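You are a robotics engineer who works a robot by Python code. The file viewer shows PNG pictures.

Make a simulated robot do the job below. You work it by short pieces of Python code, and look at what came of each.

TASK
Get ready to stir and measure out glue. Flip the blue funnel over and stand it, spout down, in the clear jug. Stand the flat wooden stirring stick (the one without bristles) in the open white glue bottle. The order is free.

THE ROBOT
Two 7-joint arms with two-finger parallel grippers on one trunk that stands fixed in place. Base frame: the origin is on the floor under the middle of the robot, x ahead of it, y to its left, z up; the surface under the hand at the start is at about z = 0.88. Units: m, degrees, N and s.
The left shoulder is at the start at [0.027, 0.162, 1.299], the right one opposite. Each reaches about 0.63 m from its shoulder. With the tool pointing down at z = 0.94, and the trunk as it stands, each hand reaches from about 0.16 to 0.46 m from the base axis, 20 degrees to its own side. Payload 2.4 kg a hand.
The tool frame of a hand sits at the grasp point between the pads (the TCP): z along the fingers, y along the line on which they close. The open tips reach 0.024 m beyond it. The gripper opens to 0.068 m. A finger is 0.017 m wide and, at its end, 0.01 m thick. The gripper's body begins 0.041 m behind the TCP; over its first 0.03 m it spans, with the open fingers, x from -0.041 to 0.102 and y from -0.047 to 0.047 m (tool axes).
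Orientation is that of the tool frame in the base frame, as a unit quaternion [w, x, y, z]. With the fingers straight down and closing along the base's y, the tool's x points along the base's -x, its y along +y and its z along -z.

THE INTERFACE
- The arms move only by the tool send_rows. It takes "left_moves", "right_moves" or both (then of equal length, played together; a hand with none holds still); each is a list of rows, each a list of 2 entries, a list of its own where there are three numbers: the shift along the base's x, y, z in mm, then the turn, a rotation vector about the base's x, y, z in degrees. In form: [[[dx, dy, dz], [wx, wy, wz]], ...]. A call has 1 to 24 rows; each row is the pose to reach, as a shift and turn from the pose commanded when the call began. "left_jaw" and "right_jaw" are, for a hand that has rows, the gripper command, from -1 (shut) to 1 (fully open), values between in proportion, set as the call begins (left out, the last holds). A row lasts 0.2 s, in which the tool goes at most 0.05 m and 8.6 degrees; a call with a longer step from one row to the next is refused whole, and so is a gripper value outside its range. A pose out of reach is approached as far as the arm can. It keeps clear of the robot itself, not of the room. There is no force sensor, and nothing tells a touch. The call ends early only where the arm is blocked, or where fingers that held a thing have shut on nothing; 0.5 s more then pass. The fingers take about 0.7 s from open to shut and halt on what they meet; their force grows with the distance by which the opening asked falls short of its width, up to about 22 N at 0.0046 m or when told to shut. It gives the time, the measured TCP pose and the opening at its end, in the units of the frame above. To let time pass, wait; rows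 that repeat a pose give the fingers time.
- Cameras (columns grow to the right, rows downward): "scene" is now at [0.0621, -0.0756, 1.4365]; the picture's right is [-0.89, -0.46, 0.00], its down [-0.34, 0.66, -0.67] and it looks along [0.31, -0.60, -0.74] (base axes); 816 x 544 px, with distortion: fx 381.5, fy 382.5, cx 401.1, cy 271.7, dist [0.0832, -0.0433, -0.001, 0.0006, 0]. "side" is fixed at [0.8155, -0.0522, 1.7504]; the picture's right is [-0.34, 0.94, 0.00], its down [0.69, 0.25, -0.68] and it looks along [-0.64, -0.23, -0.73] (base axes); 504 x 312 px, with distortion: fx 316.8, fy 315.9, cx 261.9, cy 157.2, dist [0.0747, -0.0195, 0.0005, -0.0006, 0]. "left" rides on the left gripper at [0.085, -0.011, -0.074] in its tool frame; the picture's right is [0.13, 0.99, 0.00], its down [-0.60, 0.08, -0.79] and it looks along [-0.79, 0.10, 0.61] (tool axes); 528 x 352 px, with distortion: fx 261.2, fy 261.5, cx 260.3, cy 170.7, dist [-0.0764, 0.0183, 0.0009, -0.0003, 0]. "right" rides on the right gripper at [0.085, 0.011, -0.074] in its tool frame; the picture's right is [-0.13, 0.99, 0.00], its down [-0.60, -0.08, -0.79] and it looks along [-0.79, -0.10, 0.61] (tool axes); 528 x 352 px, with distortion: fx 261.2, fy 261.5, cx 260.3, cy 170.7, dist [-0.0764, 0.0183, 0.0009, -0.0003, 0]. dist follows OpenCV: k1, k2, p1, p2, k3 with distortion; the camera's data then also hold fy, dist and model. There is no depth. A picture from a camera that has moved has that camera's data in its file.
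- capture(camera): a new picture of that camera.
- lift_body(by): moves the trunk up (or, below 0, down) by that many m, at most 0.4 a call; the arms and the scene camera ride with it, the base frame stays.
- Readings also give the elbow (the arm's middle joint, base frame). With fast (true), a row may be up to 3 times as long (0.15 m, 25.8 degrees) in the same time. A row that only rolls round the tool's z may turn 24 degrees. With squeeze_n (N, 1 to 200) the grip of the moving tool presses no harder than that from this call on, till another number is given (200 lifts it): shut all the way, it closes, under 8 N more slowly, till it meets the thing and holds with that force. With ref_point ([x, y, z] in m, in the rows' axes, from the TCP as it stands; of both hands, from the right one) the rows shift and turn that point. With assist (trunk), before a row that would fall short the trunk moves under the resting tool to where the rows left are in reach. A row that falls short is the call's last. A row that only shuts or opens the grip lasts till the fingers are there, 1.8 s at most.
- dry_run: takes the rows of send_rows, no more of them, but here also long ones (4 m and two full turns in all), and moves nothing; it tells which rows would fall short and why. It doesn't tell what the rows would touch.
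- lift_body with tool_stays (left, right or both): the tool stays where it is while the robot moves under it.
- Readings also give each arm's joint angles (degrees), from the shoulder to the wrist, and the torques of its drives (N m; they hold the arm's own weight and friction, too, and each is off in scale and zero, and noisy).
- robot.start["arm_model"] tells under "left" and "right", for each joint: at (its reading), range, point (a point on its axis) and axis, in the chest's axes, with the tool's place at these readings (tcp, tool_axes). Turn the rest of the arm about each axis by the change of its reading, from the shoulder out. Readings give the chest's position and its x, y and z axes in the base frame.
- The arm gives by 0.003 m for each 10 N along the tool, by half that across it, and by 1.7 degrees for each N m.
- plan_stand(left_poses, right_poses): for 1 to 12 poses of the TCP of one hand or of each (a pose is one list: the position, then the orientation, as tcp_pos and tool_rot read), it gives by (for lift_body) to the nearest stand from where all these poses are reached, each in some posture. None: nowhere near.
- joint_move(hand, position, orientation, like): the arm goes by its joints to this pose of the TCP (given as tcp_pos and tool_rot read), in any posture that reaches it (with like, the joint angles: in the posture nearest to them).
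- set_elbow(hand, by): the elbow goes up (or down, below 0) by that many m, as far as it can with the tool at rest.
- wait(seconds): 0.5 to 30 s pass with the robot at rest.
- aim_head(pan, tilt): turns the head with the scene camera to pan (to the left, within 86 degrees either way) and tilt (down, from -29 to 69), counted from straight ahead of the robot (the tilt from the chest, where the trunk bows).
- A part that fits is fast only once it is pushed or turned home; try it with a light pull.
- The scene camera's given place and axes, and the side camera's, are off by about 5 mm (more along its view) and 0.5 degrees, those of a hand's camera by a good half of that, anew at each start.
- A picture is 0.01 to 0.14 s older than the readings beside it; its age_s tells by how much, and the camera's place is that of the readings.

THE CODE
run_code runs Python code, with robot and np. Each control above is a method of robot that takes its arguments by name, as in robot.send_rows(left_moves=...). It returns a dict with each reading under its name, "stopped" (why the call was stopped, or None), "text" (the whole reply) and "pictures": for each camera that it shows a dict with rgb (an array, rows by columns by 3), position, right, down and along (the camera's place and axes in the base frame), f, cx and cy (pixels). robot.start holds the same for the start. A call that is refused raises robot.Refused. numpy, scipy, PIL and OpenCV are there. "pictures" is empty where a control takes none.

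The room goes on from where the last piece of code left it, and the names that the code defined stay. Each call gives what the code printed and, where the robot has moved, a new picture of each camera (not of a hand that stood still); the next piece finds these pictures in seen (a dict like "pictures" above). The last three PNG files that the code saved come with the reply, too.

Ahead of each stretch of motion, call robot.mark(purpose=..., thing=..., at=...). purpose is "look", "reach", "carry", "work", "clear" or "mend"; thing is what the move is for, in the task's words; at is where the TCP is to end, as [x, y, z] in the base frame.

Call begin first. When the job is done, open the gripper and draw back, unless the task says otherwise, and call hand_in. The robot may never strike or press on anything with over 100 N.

Request:
begin()

```text
The code runs in /workdir/runs/start0.
time: 0.0
left_tcp_pos: [0.362, -0.0081, 1.3996]
left_tool_rot: [-0.001, 0.0, 1.0, 0.001]
left_grip_width: 0.0679
left_joint angles: [135.8, -6.3, -107.2, 33.2, -47.0, 114.9, -137.5]
left_joint torques: [7.71, 2.54, 1.28, -1.56, 0.03, 0.0, -0.04]
left_elbow: [0.1982, 0.1112, 1.4563]
right_tcp_pos: [0.2641, -0.3305, 1.37]
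right_tool_rot: [-0.002, 0.0, 1.0, 0.0]
right_grip_width: 0.0681
right_joint angles: [-0.1, 127.2, 23.3, 86.5, 128.1, -108.8, 11.5]
right_joint torques: [3.85, 5.94, 3.11, -2.24, -0.02, 0.08, 0.08]
right_elbow: [0.0541, -0.3459, 1.4513]
trunk travel left (down, up): [-0.512, 0.337]
chest position: [0.0122, -0.0031, 1.2992]
chest axes: [[0.9995, 0.0001, -0.0305], [0.0, 1.0, 0.0023], [0.0305, -0.0023, 0.9995]]
head pan, tilt: [-62.5, 47.5]
at 0 s; pictures: scene, right, left, side
```

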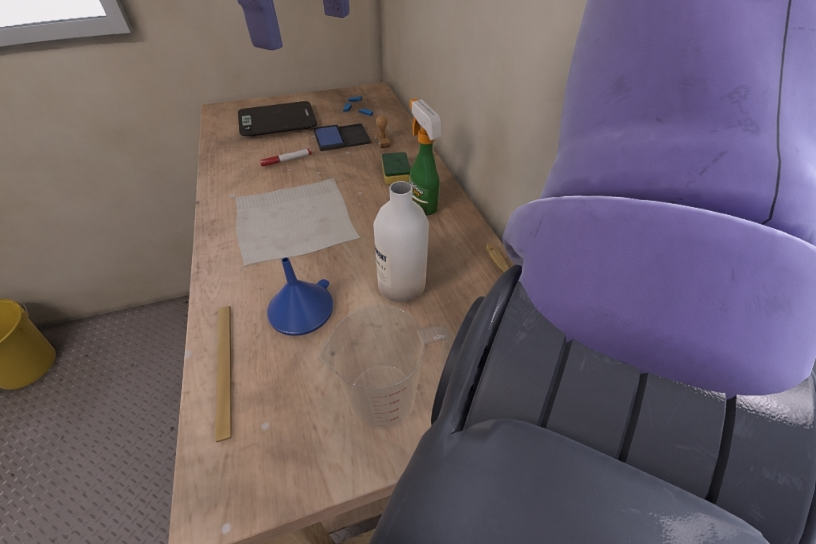

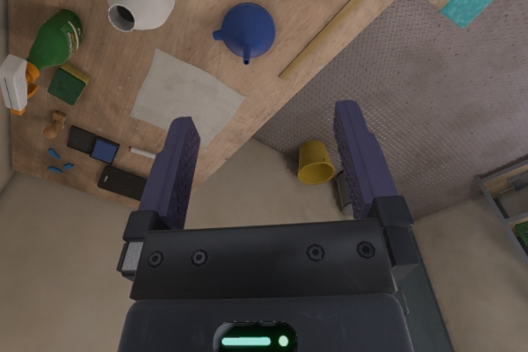

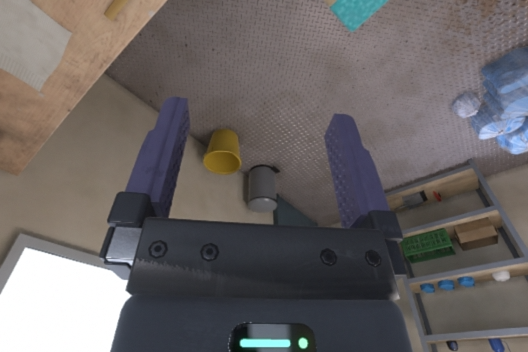

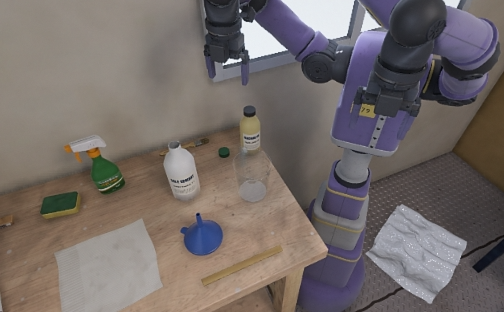

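```python
import numpy as np, cv2, json
from PIL import Image
S=robot.start
print(S.keys())
for k,v in S['pictures'].items():
    print(k,{a:(b if a!='rgb' else b.shape) for a,b in v.items()})
print(S['arm_model'])
def up(p,name,s=2,box=None):
    im=p['rgb']
    if box: im=im[box[1]:box[3],box[0]:box[2]]
    Image.fromarray(im).resize((int(im.shape[1]*s),int(im.shape[0]*s)),Image.LANCZOS).save(name)
up(S['pictures']['scene'],'a.png',3,(150,150,550,480))
up(S['pictures']['side'],'b.png',4,(100,80,400,312))
up(S['pictures']['right'],'c.png',3)
```

```text
dict_keys(['stopped', 'text', 'time', 'left_tcp_pos', 'left_tool_rot', 'left_grip_width', 'left_joint angles', 'left_joint torques', 'left_elbow', 'right_tcp_pos', 'right_tool_rot', 'right_grip_width', 'right_joint angles', 'right_joint torques', 'right_elbow', 'trunk travel left (down, up)', 'chest position', 'chest axes', 'head pan, tilt', 'pictures', 'arm_model'])
scene {'position': array([ 0.0621, -0.0756,  1.4365]), 'right': array([-0.8867, -0.4623,  0.0022]), 'down': array([-0.3436,  0.6557, -0.6723]), 'along': array([ 0.3093, -0.5969, -0.7403]), 'f': 381.5, 'cx': 401.1, 'cy': 271.7, 'fy': 382.5, 'dist': array([ 0.0832, -0.0433, -0.001 ,  0.0006,  0.    ]), 'model': 'radial', 'age_s': 0.03, 'rgb': (544, 816, 3)}
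right {'position': array([ 0.1798, -0.3181,  1.4442]), 'right': array([0.127 , 0.9919, 0.    ]), 'down': array([ 0.6046, -0.0774,  0.7928]), 'along': array([ 0.7863, -0.1006, -0.6096]), 'f': 261.2, 'cx': 260.3, 'cy': 170.7, 'fy': 261.5, 'dist': array([-0.0764,  0.0183,  0.0009, -0.0003,  0.    ]), 'model': 'radial', 'age_s': 0.047, 'rgb': (352, 528, 3)}
left {'position': array([ 0.2747, -0.0189,  1.4743]), 'right': array([-0.1291,  0.9916,  0.0012]), 'down': array([0.6046, 0.0777, 0.7927]), 'along': array([ 0.786 ,  0.1031, -0.6096]), 'f': 261.2, 'cx': 260.3, 'cy': 170.7, 'fy': 261.5, 'dist': array([-0.0764,  0.0183,  0.0009, -0.0003,  0.    ]), 'model': 'radial', 'age_s': 0.031, 'rgb': (352, 528, 3)}
side {'position': array([ 0.8155, -0.0522,  1.7504]), 'right': array([-0.3411,  0.94  ,  0.    ]), 'down': array([ 0.6853,  0.2487, -0.6845]), 'along': array([-0.6434, -0.2335, -0.729 ]), 'f': 316.8, 'cx': 261.9, 'cy': 157.2, 'fy': 315.9, 'dist': array([ 0.0747, -0.0195,  0.0005, -0.0006,  0.    ]), 'model': 'radial', 'age_s': 0.106, 'rgb': (312, 504, 3)}
{'left': {'at': [135.79, -6.31, -107.24, 33.2, -46.96, 114.93, -137.52], 'range': [[-66.0, 170.0], [-23.0, 147.0], [-147.0, 147.0], [2.0, 144.0], [-164.0, 164.0], [-115.0, 115.0], [-172.0, 172.0]], 'point': [[0.0152, 0.1041, 0.0], [0.0152, 0.1652, -0.0001], [0.0647, 0.1574, 0.0512], [0.184, 0.1144, 0.1636], [0.2371, 0.0905, 0.2115], [0.3354, -0.0012, 0.2784], [0.3372, -0.0014, 0.2234]], 'axis': [[-0.0001, -1.0, 0.0023], [-0.7193, 0.0016, 0.6947], [-0.6905, 0.1084, -0.7152], [0.7096, 0.2931, -0.6407], [-0.6545, 0.6108, -0.4455], [0.6749, 0.7376, 0.0197], [-0.0331, 0.0035, 0.9994]], 'slides': [False, False, False, False, False, False, False], 'tcp': [0.3409, -0.0018, 0.1125], 'tool_axes': [[-0.9995, -0.0001, -0.0331], [0.0,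 1.0, -0.0035], [0.0331, -0.0035, -0.9994]]}, 'right': {'at': [-0.11, 127.16, 23.31, 86.51, 128.08, -108.83, 11.53], 'range': [[-66.0, 170.0], [-23.0, 147.0], [-147.0, 147.0], [2.0, 144.0], [-164.0, 164.0], [-115.0, 115.0], [-172.0, 172.0]], 'point': [[0.0152, -0.0981, 0.0005], [0.0152, -0.1593, 0.0006], [0.0151, -0.2164, 0.0441], [0.039, -0.3433, 0.1538], [0.1022, -0.351, 0.1941], [0.2397, -0.3224, 0.247], [0.2416, -0.3226, 0.192]], 'axis': [[-0.0001, -1.0, 0.0023], [-1.0, 0.0001, -0.0017], [-0.0011, -0.7956, 0.6058], [-0.3969, 0.5564, 0.73], [0.9161, 0.1907, 0.3527], [0.1999, -0.9798, 0.0105], [0.0333, -0.0039, -0.9994]], 'slides': [False, False, False, False, False, False, False], 'tcp': [0.2453, -0.323, 0.0811], 'tool_axes': [[-0.9994, -0.0002, -0.0333], [-0.0001, 1.0, -0.0039], [0.0333, -0.0039, -0.9994]]}}
at 0 s; pictures: a.png, b.png, c.png
```

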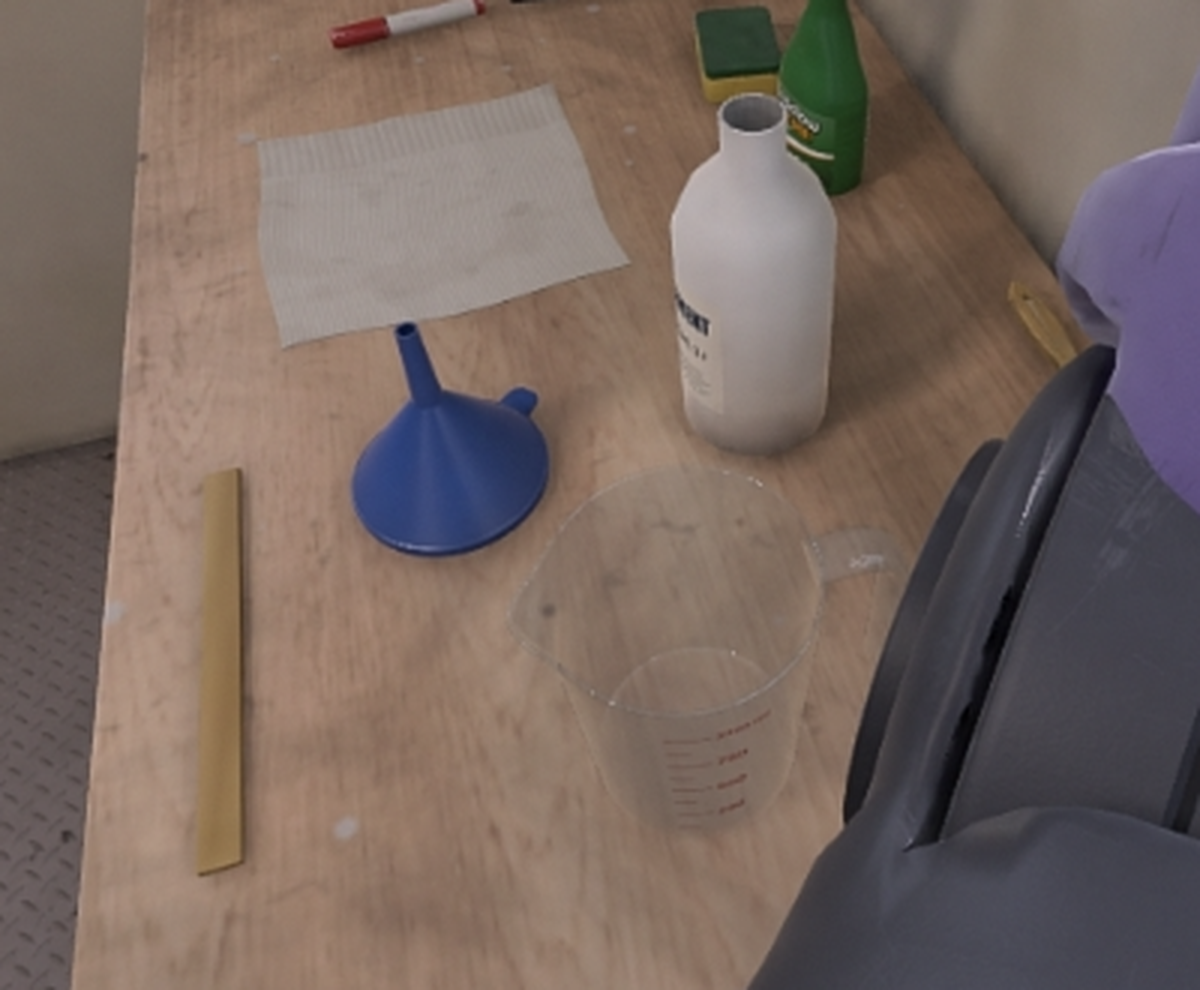

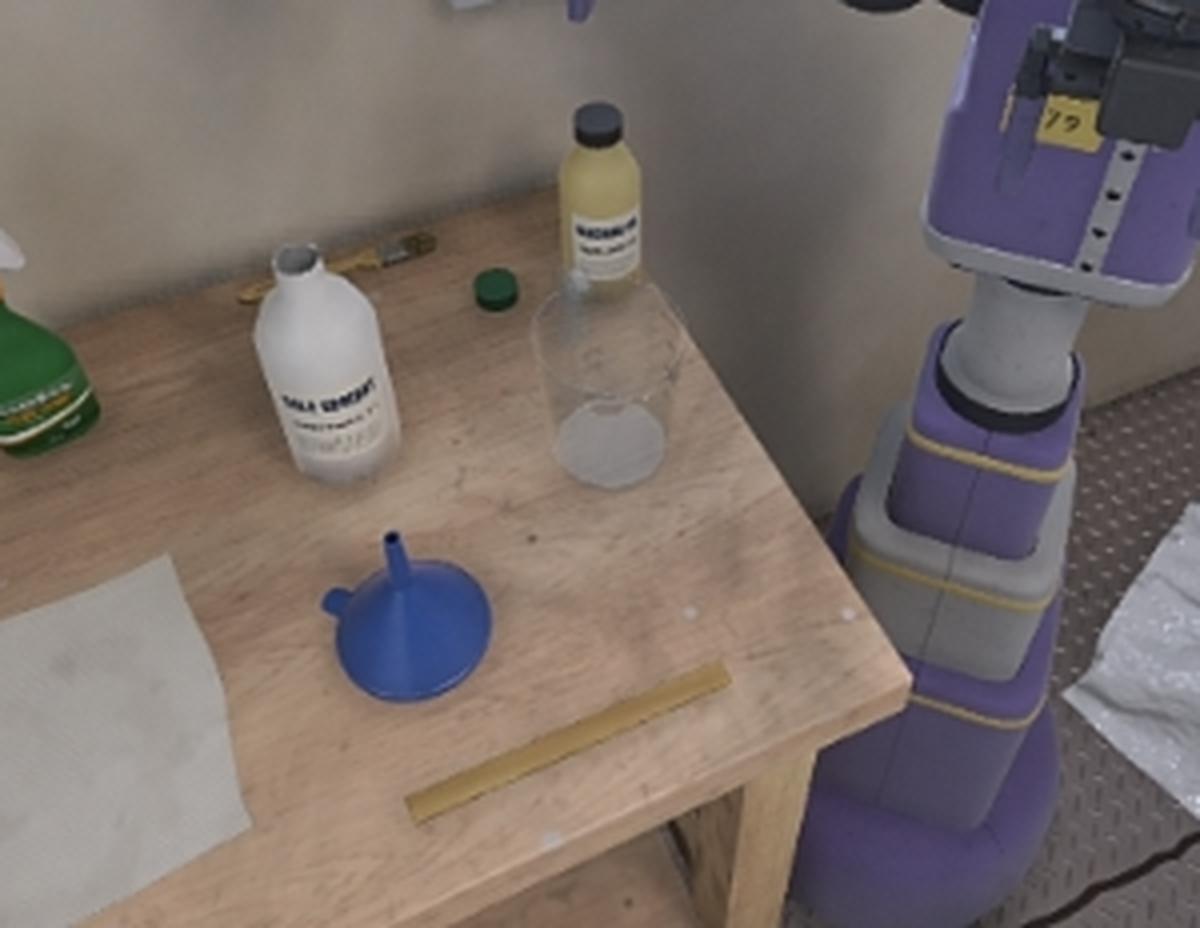

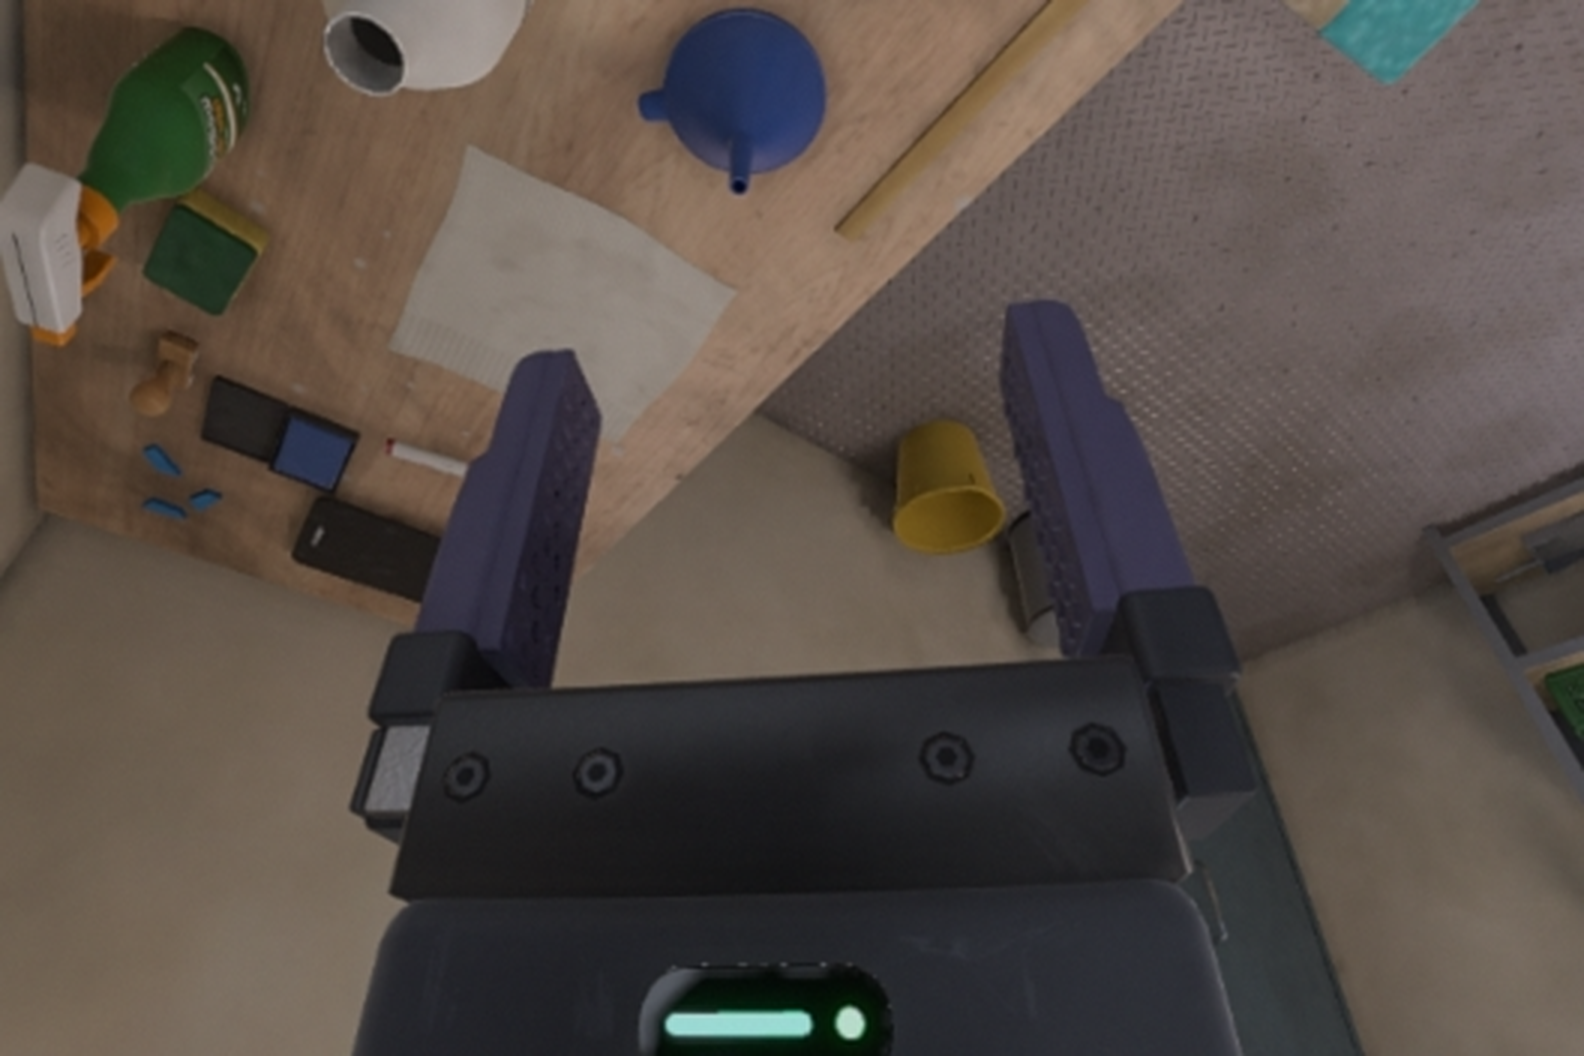

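```python
from scipy.spatial.transform import Rotation as Rot
from scipy.optimize import least_squares
def K(p): return np.array([[p['f'],0,p['cx']],[0,p['fy'],p['cy']],[0,0,1.]])
def Rc(p):
    M=np.array([p['right'],p['down'],p['along']]); u,s,v=np.linalg.svd(M); return u@v
def ray(p,uv):
    n=cv2.undistortPointsIter(np.array([[uv]],float),K(p),np.array(p['dist'],float),None,None,(3,100,1e-9))[0,0]
    d=Rc(p).T@np.array([n[0],n[1],1]); return np.array(p['position']),d/np.linalg.norm(d)
def proj(p,X):
    X=np.atleast_2d(X).astype(float)
    Xc=(X-np.array(p['position']))@Rc(p).T
    return cv2.projectPoints(Xc,np.zeros(3),np.zeros(3),K(p),np.array(p['dist'],float))[0][:,0]
def onz(p,uv,z):
    o,d=ray(p,uv); return o+d*(z-o[2])/d[2]
def tri(obs):
    A=np.zeros((3,3));b=np.zeros(3)
    for p,uv in obs:
        o,d=ray(p,uv);M=np.eye(3)-np.outer(d,d);A+=M;b+=M@o
    X=np.linalg.solve(A,b)
    return X.round(4),[ (proj(p,X)[0]-uv).round(1) for p,uv in obs]
P0=S['pictures'];sc,sd,rc,lc=P0['scene'],P0['side'],P0['right'],P0['left']
def U(x,y,s,ox=0,oy=0): return np.array([ox+(x+.5)/s-.5,oy+(y+.5)/s-.5])
a=lambda x,y:(sc,U(x,y,3,150,150)); b=lambda x,y:(sd,U(x,y,4,100,80)); c=lambda x,y:(rc,U(x,y,3))
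print('spout',tri([a(406,328),b(392,538),c(739,186)]))
print('tab',tri([a(524,396),b(330,600),c(646,105)]))
print('stick far1',tri([a(238,467),b(404,798),c(836,229)]))
print('stick far2',tri([a(205,474),b(418,822),c(856,241)]))
print('stick near1',tri([a(242,862),b(720,660)]))
print('stick near2',tri([a(198,874),b(731,684)]))
print('bottle mouth',tri([a(752,113),b(297,260),c(364,52)]))
print('paper1',tri([a(629,262),b(168,555),c(470,146)]))
print('paper2',tri([a(283,347),b(250,826),c(737,292)]))
print('spot',tri([a(346,828),b(689,612)]))
print('spot2',tri([a(548,610),b(532,539)]))
up(sc,'a.png',8,(255,245,345,345))
up(sc,'b.png',6,(310,290,470,440))
up(sd,'c.png',10,(220,130,290,210))
```

```text
spout (array([ 0.4222, -0.3755,  1.0022]), [array([ 2.1, -5.2]), array([2.4, 2.1]), array([-0.2, -1.2])])
tab (array([ 0.4208, -0.4485,  0.8747]), [array([ 1.7, -4.9]), array([2.6, 2.1]), array([-0.5, -1.2])])
stick far1 (array([ 0.5378, -0.3208,  0.8782]), [array([ 2.6, -5.7]), array([3.5, 2.2]), array([-0.4, -1. ])])
stick far2 (array([ 0.5493, -0.3054,  0.8802]), [array([ 2., -5.]), array([3. , 1.9]), array([-0.4, -1.1])])
stick near1 (array([ 0.3644, -0.1497,  0.8763]), [array([ 4.9, -6.8]), array([3.1, 1.2])])
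stick near2 (array([ 0.3791, -0.1366,  0.8752]), [array([ 5. , -6.7]), array([3.1, 1.2])])
bottle mouth (array([ 0.2863, -0.5102,  1.0979]), [array([ 1.7, -4.8]), array([1.7, 2.3]), array([-1.2, -1.3])])
paper1 (array([ 0.4291, -0.5878,  0.8762]), [array([ 0.6, -4.5]), array([2.3, 2.3]), array([-1.1, -1.8])])
paper2 (array([ 0.5886, -0.4106,  0.876 ]), [array([ 1.7, -5.5]), array([3.2, 2.4]), array([-0.3, -1.5])])
spot (array([ 0.3335, -0.1842,  0.8735]), [array([ 4.6, -6.8]), array([3.1, 1.3])])
spot2 (array([ 0.3154, -0.3256,  0.8726]), [array([ 3.2, -5. ]), array([2.5, 1.6])])
at 0 s; pictures: a.png, b.png, c.png
```

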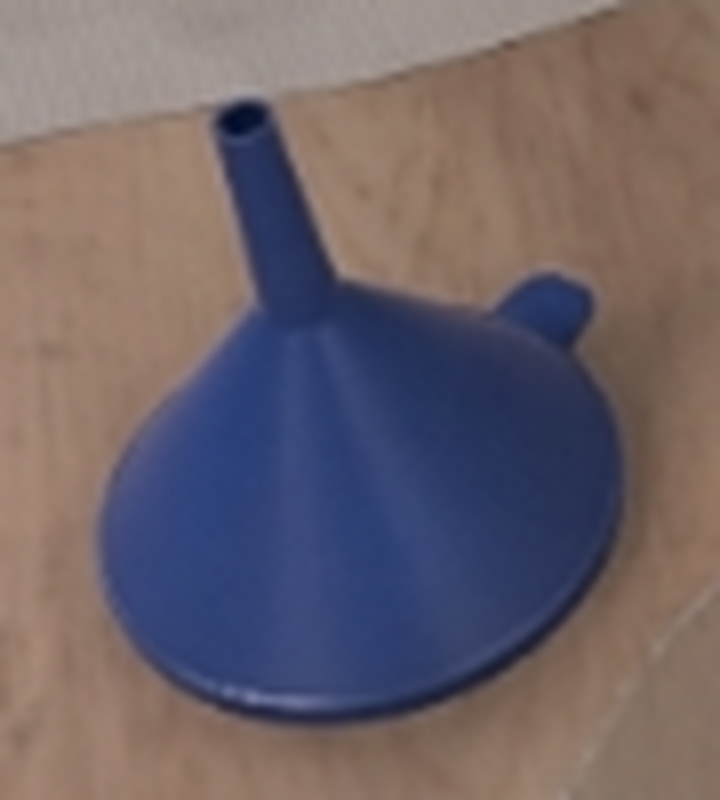

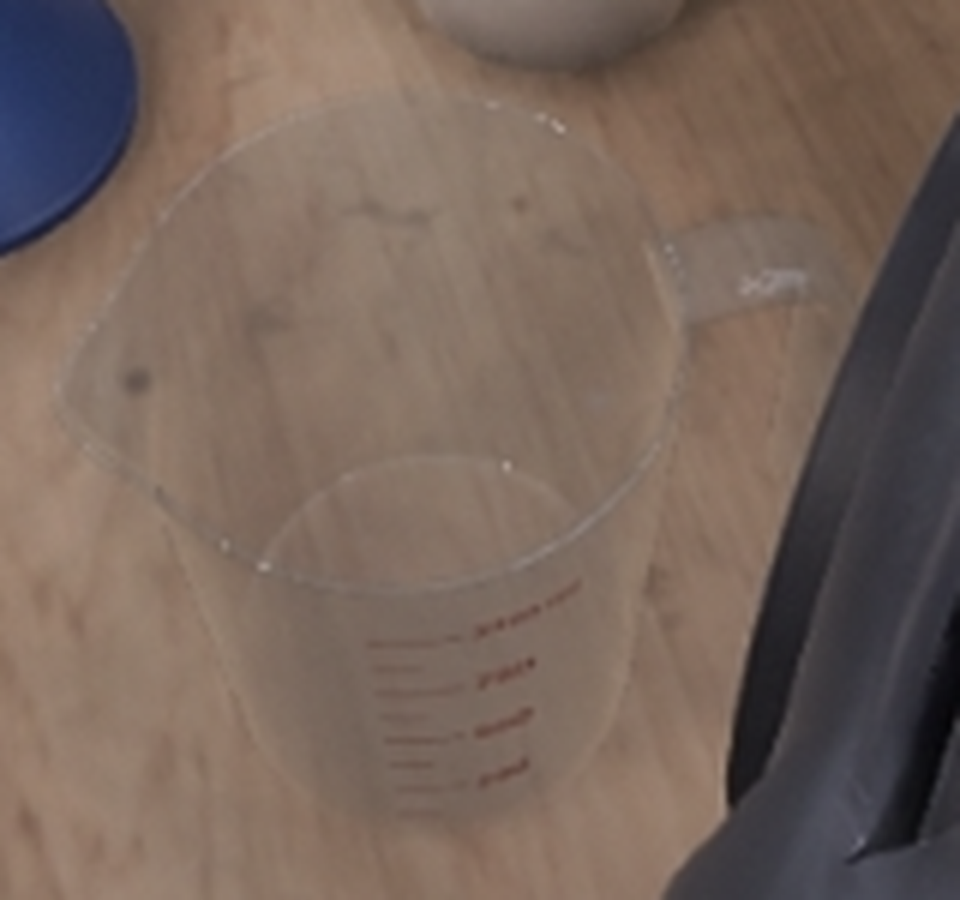

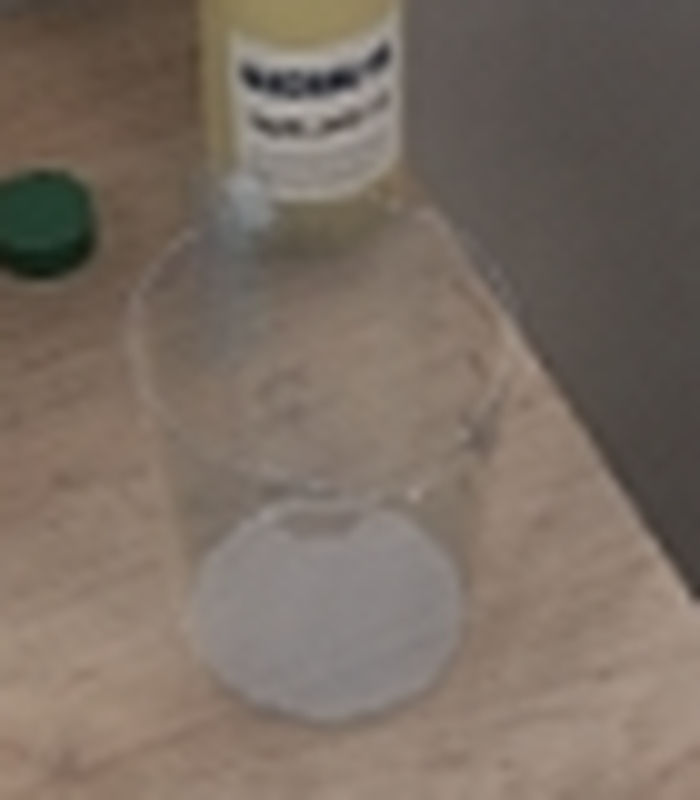

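```python
def q2R(q): return Rot.from_quat([q[1],q[2],q[3],q[0]])
def R2q(R):
    x,y,z,w=R.as_quat(); return [w,x,y,z]
def overlay(p,pts,name,s=4,box=None,col=(255,0,0),r=2):
    im=p['rgb']; ox,oy=0,0
    if box: im=im[box[1]:box[3],box[0]:box[2]]; ox,oy=box[:2]
    im=np.array(Image.fromarray(im).resize((int(im.shape[1]*s),int(im.shape[0]*s)),Image.LANCZOS))
    if len(pts):
      for uv in proj(p,pts):
        if np.abs(uv).max()<5000:
          cv2.circle(im,(int(round((uv[0]-ox+.5)*s-.5)),int(round((uv[1]-oy+.5)*s-.5))),r,col,-1)
    if name: Image.fromarray(im).save(name)
    return im
def tips(r,h):
    R=q2R(r[h+'_tool_rot']);t=np.array(r[h+'_tcp_pos']);w=r[h+'_grip_width']/2
    return np.array([t+R.apply([x,s*y,0.024]) for s in(-1,1) for x in(-.0085,.0085) for y in (w,w+.01)])
overlay(sc,tips(S,'right'),'a.png',7,(220,0,370,70))
overlay(sd,np.vstack([tips(S,'right'),tips(S,'left')]),'b.png',6,(190,20,440,170))
overlay(rc,tips(S,'right'),'c.png',4,(120,70,420,240));
```

```text
at 0 s; pictures: a.png, b.png, c.png
```

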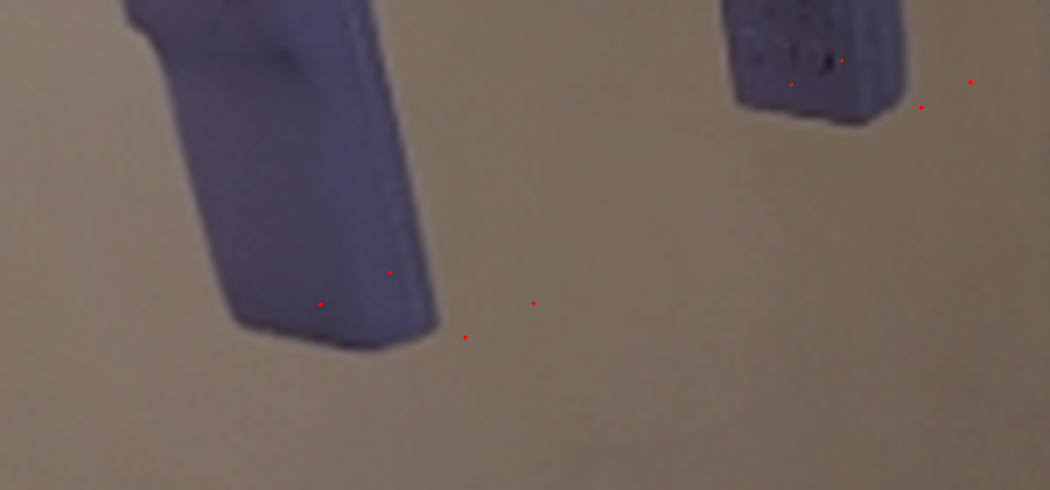

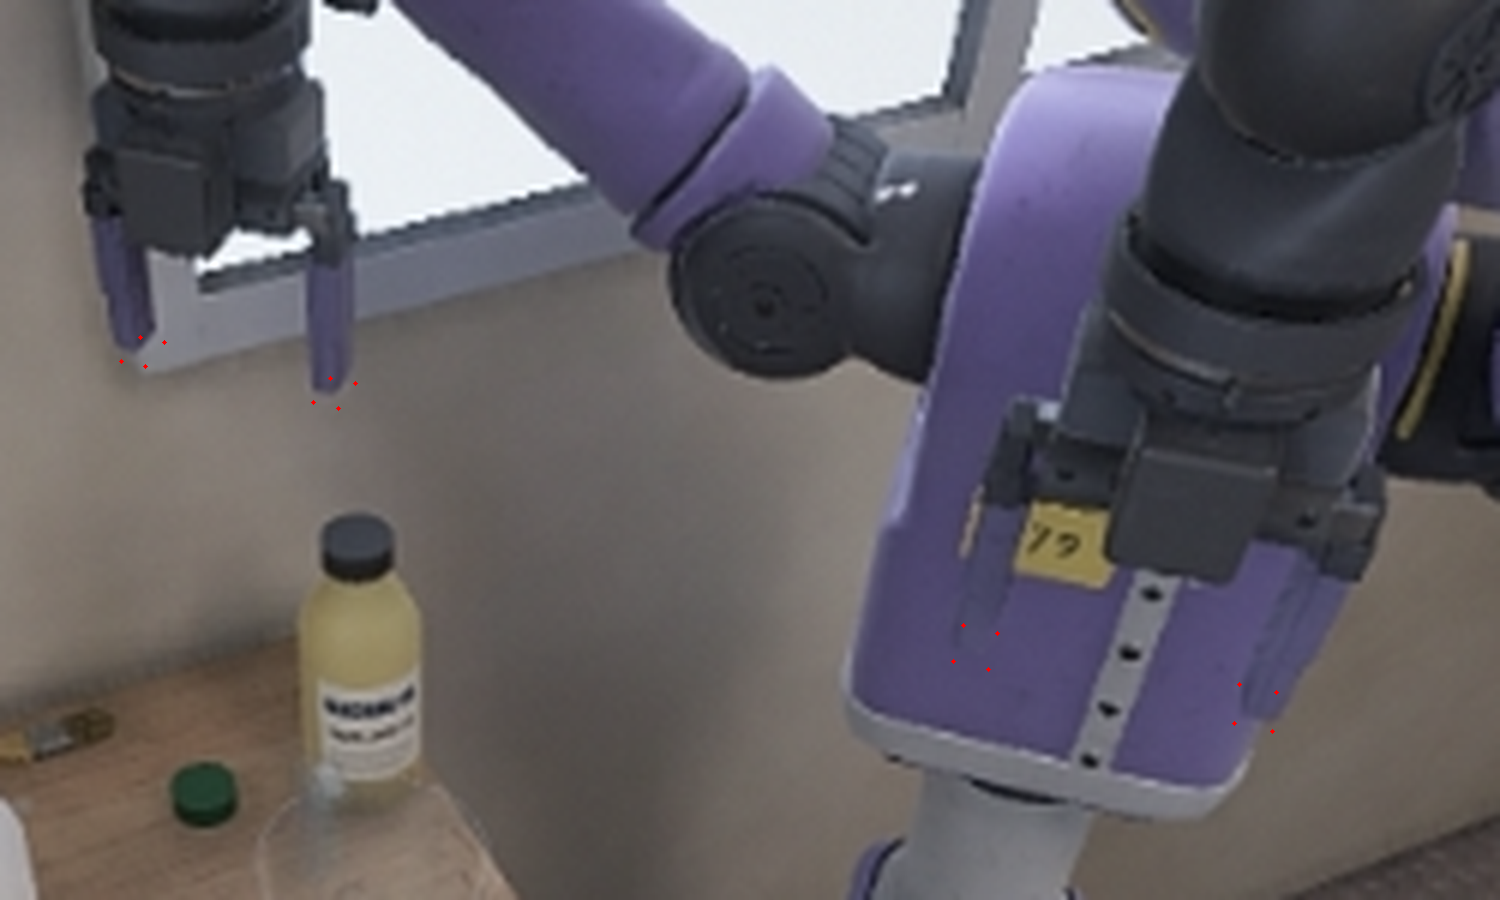

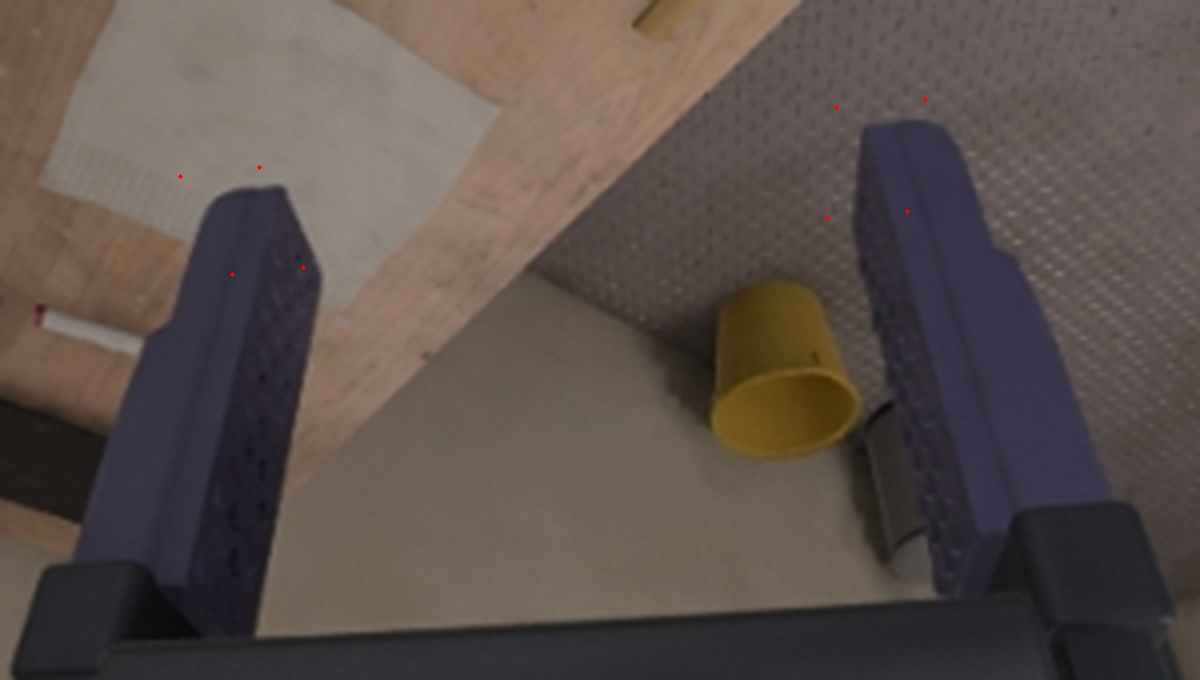

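```python
CAL={k:np.zeros(6) for k in('scene','side','right','left')}
def cor(p,name,cal=None):
    v=(cal or CAL)[name]; R0=Rc(p); R1=Rot.from_rotvec(v[3:]).as_matrix()@R0
    q=dict(p); q['position']=np.array(p['position'])+R0.T@v[:3]; q['right'],q['down'],q['along']=R1; return q
A=lambda x,y:('scene',sc,U(x,y,3,150,150)); B=lambda x,y:('side',sd,U(x,y,4,100,80)); C=lambda x,y:('right',rc,U(x,y,3))
PT={'spout':[('scene',sc,U(242,119,8,255,245)),B(392,538),C(739,186)],
 'sf1':[A(238,467),B(404,798),C(836,229)],'sf2':[A(205,474),B(418,822),C(856,241)],
 'sn1':[A(242,862),B(720,660)],'sn2':[A(198,874),B(731,684)],
 'mouth':[A(752,113),B(297,260),C(364,52)],
 'T_p1':[A(629,262),B(168,555),C(470,146)],'T_p2':[A(283,347),B(250,826),C(737,292)],
 'T_p3':[A(552,85),C(389,348)],
 'T_s1':[A(346,828),B(689,612)],'T_s2':[A(548,610),B(532,539)],'T_s3':[A(629,129),C(359,263)],
 'T_s4':[A(112,612),B(552,838),C(962,204)],
 'pen':[A(481,7),C(390,448)]}
KN=[]
def addtips(r,h,name,p,uvs):
    T=tips(r,h)
    for i,uv in uvs.items(): KN.append((name,p,np.array(uv),T[list(i)].mean(0)))
# order: s=-1:(x-,in)(x-,out)(x+,in)(x+,out); s=+1: 4..7
addtips(S,'right','scene',sc,{(5,):U(232,322,7,220,0),(7,):U(372,354,7,220,0),(6,):U(441,323,7,220,0),(0,):U(735,102,7,220,0),(2,):U(860,127,7,220,0)})
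addtips(S,'right','side',sd,{(0,1,2,3):U(134,336,6,190,20),(4,5,6,7):U(329,377,6,190,20)})
addtips(S,'left','side',sd,{(4,5,6,7):U(1265,698,6,190,20)})
addtips(S,'right','right',rc,{(2,):U(283,185,4,120,70),(0,):U(322,275,4,120,70),(6,):U(863,126,4,120,70),(4,):U(853,228,4,120,70)})
def BA(verbose=True):
    names=list(CAL); ids=list(PT)
    X0=[tri([(cor(p,n),uv) for n,p,uv in PT[i]])[0] for i in ids]
    x0=np.concatenate([np.concatenate([CAL[n] for n in names]),np.ravel(X0),[0.876]])
    def res(x,show=False):
        cal={n:x[6*i:6*i+6] for i,n in enumerate(names)};X=x[24:-1].reshape(-1,3);r=[]
        for n in names:
            k=1 if n in('scene','side') else .6
            r+=list(cal[n]/(k*np.array([.004,.004,.007,.007,.007,.007])))
        for i,Xi in zip(ids,X):
            e=[(proj(cor(p,n,cal),Xi)[0]-uv) for n,p,uv in PT[i]]
            r+=list(np.ravel(e)/.5)
            if i.startswith('T_'): r.append((Xi[2]-x[-1])/.0007)
            if show: print(i,Xi.round(4),np.round(e,1).tolist())
        for n,p,uv,Xk in KN:
            e=proj(cor(p,n,cal),Xk)[0]-uv
            sg=np.hypot(.7,.001*p['f']/np.linalg.norm(Xk-p['position']))
            r+=list(e/sg)
            if show: print(n,e.round(1),end=';')
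        return np.array(r)
    s=least_squares(res,x0,x_scale=.001,loss='soft_l1',f_scale=2)
    for i,n in enumerate(names): CAL[n]=s.x[6*i:6*i+6]
    if verbose:
        res(s.x,True); print()
        for n in names: print(n,(CAL[n][:3]*1000).round(1),np.degrees(CAL[n][3:]).round(2))
        cov=np.linalg.inv(s.jac.T@s.jac)
        print('table',s.x[-1],np.sqrt(cov[-1,-1]))
    return dict(zip(ids,s.x[24:-1].reshape(-1,3))),s.x[-1]
XP,ZT=BA()
def topdown(p,z,x0=0.0,x1=0.7,y0=-0.8,y1=0.0,res=0.001):
    xs=np.arange(x1,x0,-res);ys=np.arange(y1,y0,-res)
    G=np.stack(np.meshgrid(xs,ys,indexing='ij'),-1).reshape(-1,2)
    uv=proj(p,np.c_[G,np.full(len(G),z)]).reshape(len(xs),len(ys),2).astype(np.float32)
    return cv2.remap(p['rgb'],uv[...,0],uv[...,1],cv2.INTER_CUBIC)
Image.fromarray(np.hstack([topdown(cor(P0[n],n),ZT,-.15) for n in('scene','side')])).save('a.png')
```

```text
spout [ 0.4205 -0.3783  1.0035] [[0.1, -0.0], [-0.1, -0.0], [0.1, -0.0]]
sf1 [ 0.5357 -0.3242  0.8812] [[0.2, 0.0], [0.5, 0.1], [-0.1, 0.4]]
sf2 [ 0.5469 -0.3096  0.8833] [[-0.2, 0.5], [-0.2, -0.3], [-0.4, 0.3]]
sn1 [ 0.366  -0.1551  0.88  ] [[0.0, -0.0], [0.1, 0.0]]
sn2 [ 0.3805 -0.1423  0.8788] [[-0.0, 0.0], [-0.0, -0.0]]
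mouth [ 0.2847 -0.5107  1.0991] [[0.2, 0.1], [0.0, -0.2], [0.1, 0.2]]
T_p1 [ 0.4273 -0.5888  0.8788] [[-0.3, 0.4], [-0.2, 0.1], [-0.3, -0.2]]
T_p2 [ 0.5858 -0.4135  0.8786] [[0.0, -0.2], [0.0, 0.2], [0.0, -0.3]]
T_p3 [ 0.6019 -0.7495  0.8785] [[0.0, -0.0], [0.0, -0.0]]
T_s1 [ 0.3349 -0.1887  0.8784] [[-0.0, -0.2], [0.4, -0.1]]
T_s2 [ 0.317  -0.3282  0.8785] [[-0.0, -0.0], [-0.0, -0.1]]
T_s3 [ 0.511  -0.7271  0.8785] [[0.3, 0.0], [0.2, 0.2]]
T_s4 [ 0.5257 -0.2219  0.8784] [[0.1, -0.3], [-0.1, 0.1], [0.6, -0.3]]
pen [ 0.7268 -0.8182  0.8817] [[-0.5, -0.1], [-0.4, -0.5]]
scene [-0.7  0.3];scene [0.5 0.3];scene [ 1.1 -0.1];scene [-0.9 -0.2];scene [ 0.3 -0.6];side [ 0.2 -0.1];side [0.1 0.2];side [-0.7  0.2];right [-0.5 -1.1];right [0.6 1.1];right [-0.2 -1.5];right [-0.7  0.5];
scene [ 5.6 -4.2 11.1] [-0.62  0.22 -0.21]
side [0.2 1.8 8. ] [ 0.11 -0.16  0.26]
right [-2.4 -1.3  0.5] [-0.19  0.2  -0.12]
left [-0. -0.  0.] [-0.  0.  0.]
table 0.8785223716413492 0.0035465710706385615
at 0 s; pictures: a.png
```

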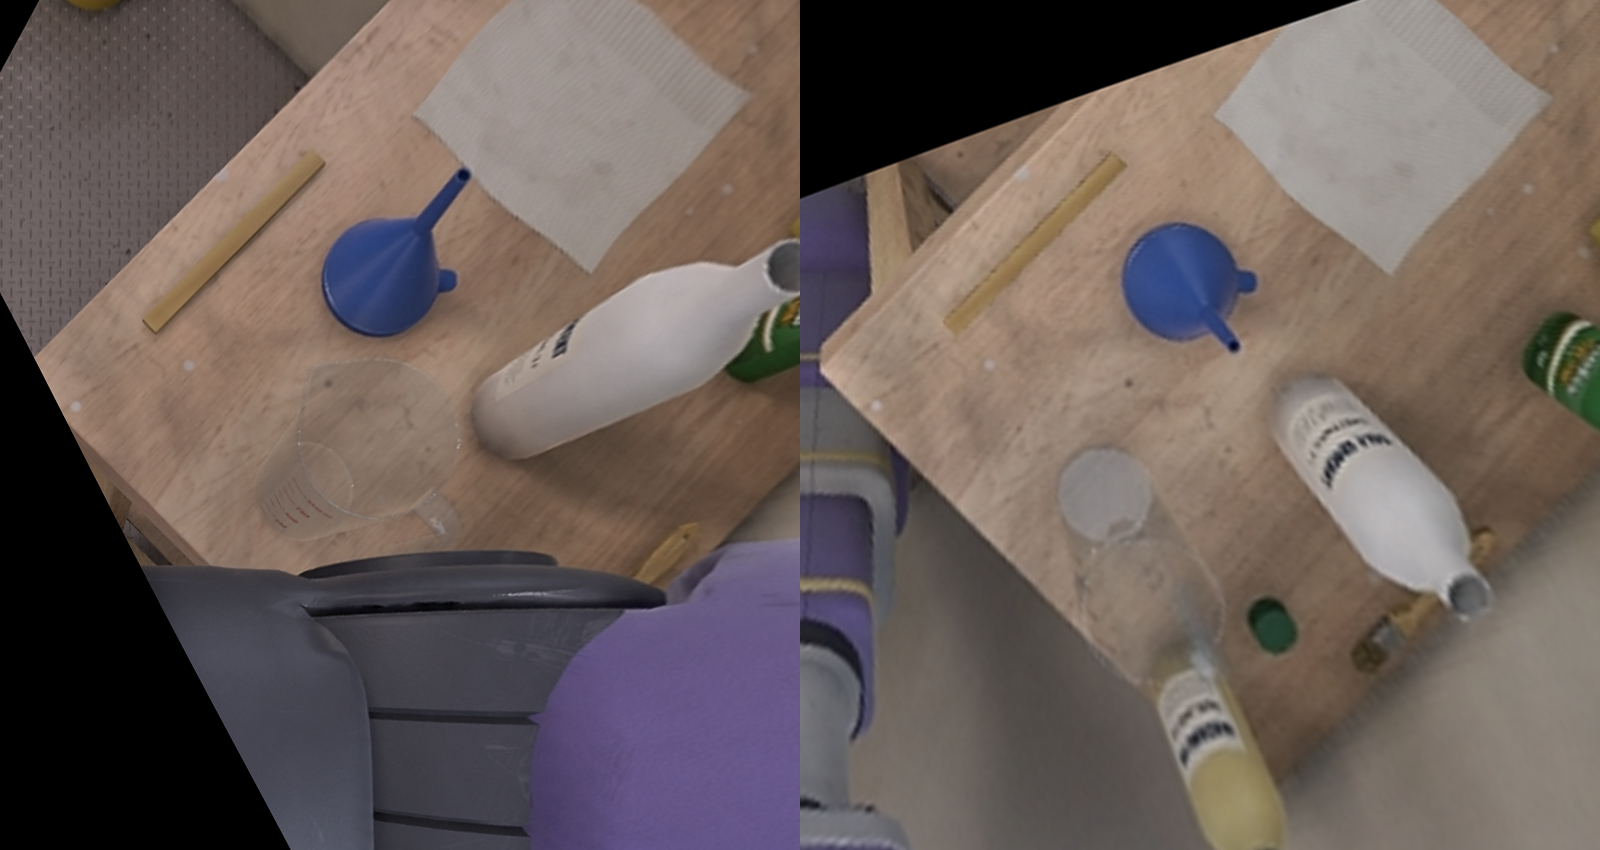

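```python
sc1,sd1,rc1=cor(sc,'scene'),cor(sd,'side'),cor(rc,'right')
def fitcirc(obs,x0,z=None):
    def res(x):
        zz=x[3] if z is None else z
        return [np.linalg.norm(onz(p,uv,zz)[:2]-x[:2])-x[2] for p,uv in obs]
    s=least_squares(res,x0,x_scale=.001); return s.x.round(4),(np.array(res(s.x))*1000).round(1)
def circ(c,r,n=60,ax=None):
    t=np.linspace(0,2*np.pi,n,endpoint=False);P=np.c_[r*np.cos(t),r*np.sin(t),0*t]
    if ax is not None: P=Rot.align_vectors([ax],[[0,0,1]])[0].apply(P)
    return P+np.array(c)
jo=[(sc1,U(x,y,6,310,290)) for x,y in[(228,155),(300,112),(400,92),(492,104),(558,126),(620,185),(688,340),(660,450),(585,522),(520,562),(400,592),(330,588),(263,567)]]+[(sd1,U(x,y,10,220,130)) for x,y in[(130,320),(150,265),(185,232),(145,395),(215,460),(280,483),(425,205),(495,270),(515,340),(490,410)]]
JG,e=fitcirc(jo,[.2,-.3,.06,1.02]);print('jug rim',JG,e)
jb=[(sc1,U(x,y,6,310,290)) for x,y in[(290,520),(350,472),(430,456),(506,466),(570,505)]]+[(sd1,U(x,y,10,220,130)) for x,y in[(192,610),(330,720),(465,610),(230,530),(420,525),(240,690),(420,690)]]
print('jug base',fitcirc(jb,[.2,-.3,.05,.88]))
print('lip',onz(sc1,U(55,405,6,310,290),JG[3]),'handle',onz(sc1,U(830,260,6,310,290),JG[3]-.01))
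fo=[(sc1,U(x,y,8,255,245)) for x,y in[(98,540),(120,630),(200,705),(310,725),(450,695),(560,620),(622,490)]]+[(sd1,U(x,y,4,100,80)) for x,y in[(336,640),(360,685),(410,701),(470,675),(492,620)]]+[(rc1,U(x,y,3)) for x,y in[(745,9),(680,40),(810,45),(826,95)]]
print('funnel',fitcirc(fo,[.42,-.38,.055,.88]))
def funnel_pts(c,ax=np.array([0,0,1.]),n=40):
    c=np.array(c);return np.vstack([circ(c+ax*h,r,n if r>.02 else 12,ax) for h,r in[(0,.057),(.005,.057),(.073,.0085),(.125,.0055)]])
FC=np.array([.4205,-.3783,ZT])
i1=overlay(sc1,funnel_pts(FC),None,8,(255,245,345,345));i2=overlay(sd1,funnel_pts(FC),None,12.5,(172,200,236,264))
Image.fromarray(np.hstack([i1,i2])).save('a.png')
M=XP['mouth']
pts=np.vstack([circ(M,.0175,24),circ(M,.015,24)])
Image.fromarray(np.hstack([overlay(sc1,pts,None,12,(380,170,425,215)),overlay(sd1,pts,None,18,(160,130,190,160)),overlay(rc1,pts,None,12,(100,0,145,45))])).save('b.png')
print('yellow cap',tri([(sd1,U(598,118,4,100,80))]*1+[(sd1,U(598,119,4,100,80))])[0] if 0 else onz(sd1,U(608,275,4,100,80),ZT), [onz(sd1,U(598,118,4,100,80),z) for z in(1.03,1.06,1.09)])
print('spray',tri([(sc1,np.array([420,101])),(sd1,np.array([76,139]))]),onz(sd1,np.array([110,183]),ZT))
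```

```text
jug rim [ 0.2096 -0.3017  0.0595  1.0235] [-1.5 -0.1 -0.  -0.8  0.  -2.4 -0.2  0.8 -0.9 -0.8 -0.4 -0.3 -0.6 -0.2
  1.4  1.3 -0.5  0.7  2.1  2.9 -0.5 -0.5  0.5]
jug base (array([ 0.2094, -0.3024,  0.0466,  0.8847]), array([-0. ,  0.6, -0.6,  0.1,  0.8, -0.6,  0.9, -0.4,  0.4, -0.5, -1.1,
        0.4]))
lip [ 0.26133413 -0.25309754  1.0235    ] handle [ 0.13852099 -0.3627897   1.0135    ]
funnel (array([ 0.4205, -0.3777,  0.0571,  0.8799]), array([ 0.9,  0.1,  1.2,  0.6,  0.2,  0.1,  0.2,  0.9, -1.5, -0.4,  0.7,
        0.1, -0.6,  0.2, -1.6, -1.1]))
yellow cap [ 0.01998856 -0.37913215  0.87852237] [array([-0.02317941, -0.40249901,  1.03      ]), array([ 0.01192791, -0.3878175 ,  1.06      ]), array([ 0.04703522, -0.37313599,  1.09      ])]
spray (array([ 0.3726, -0.7616,  1.1122]), [array([ 0.7, -1.2]), array([0.5, 0.8])]) [ 0.34298284 -0.77045719  0.87852237]
at 0 s; pictures: a.png, b.png
```

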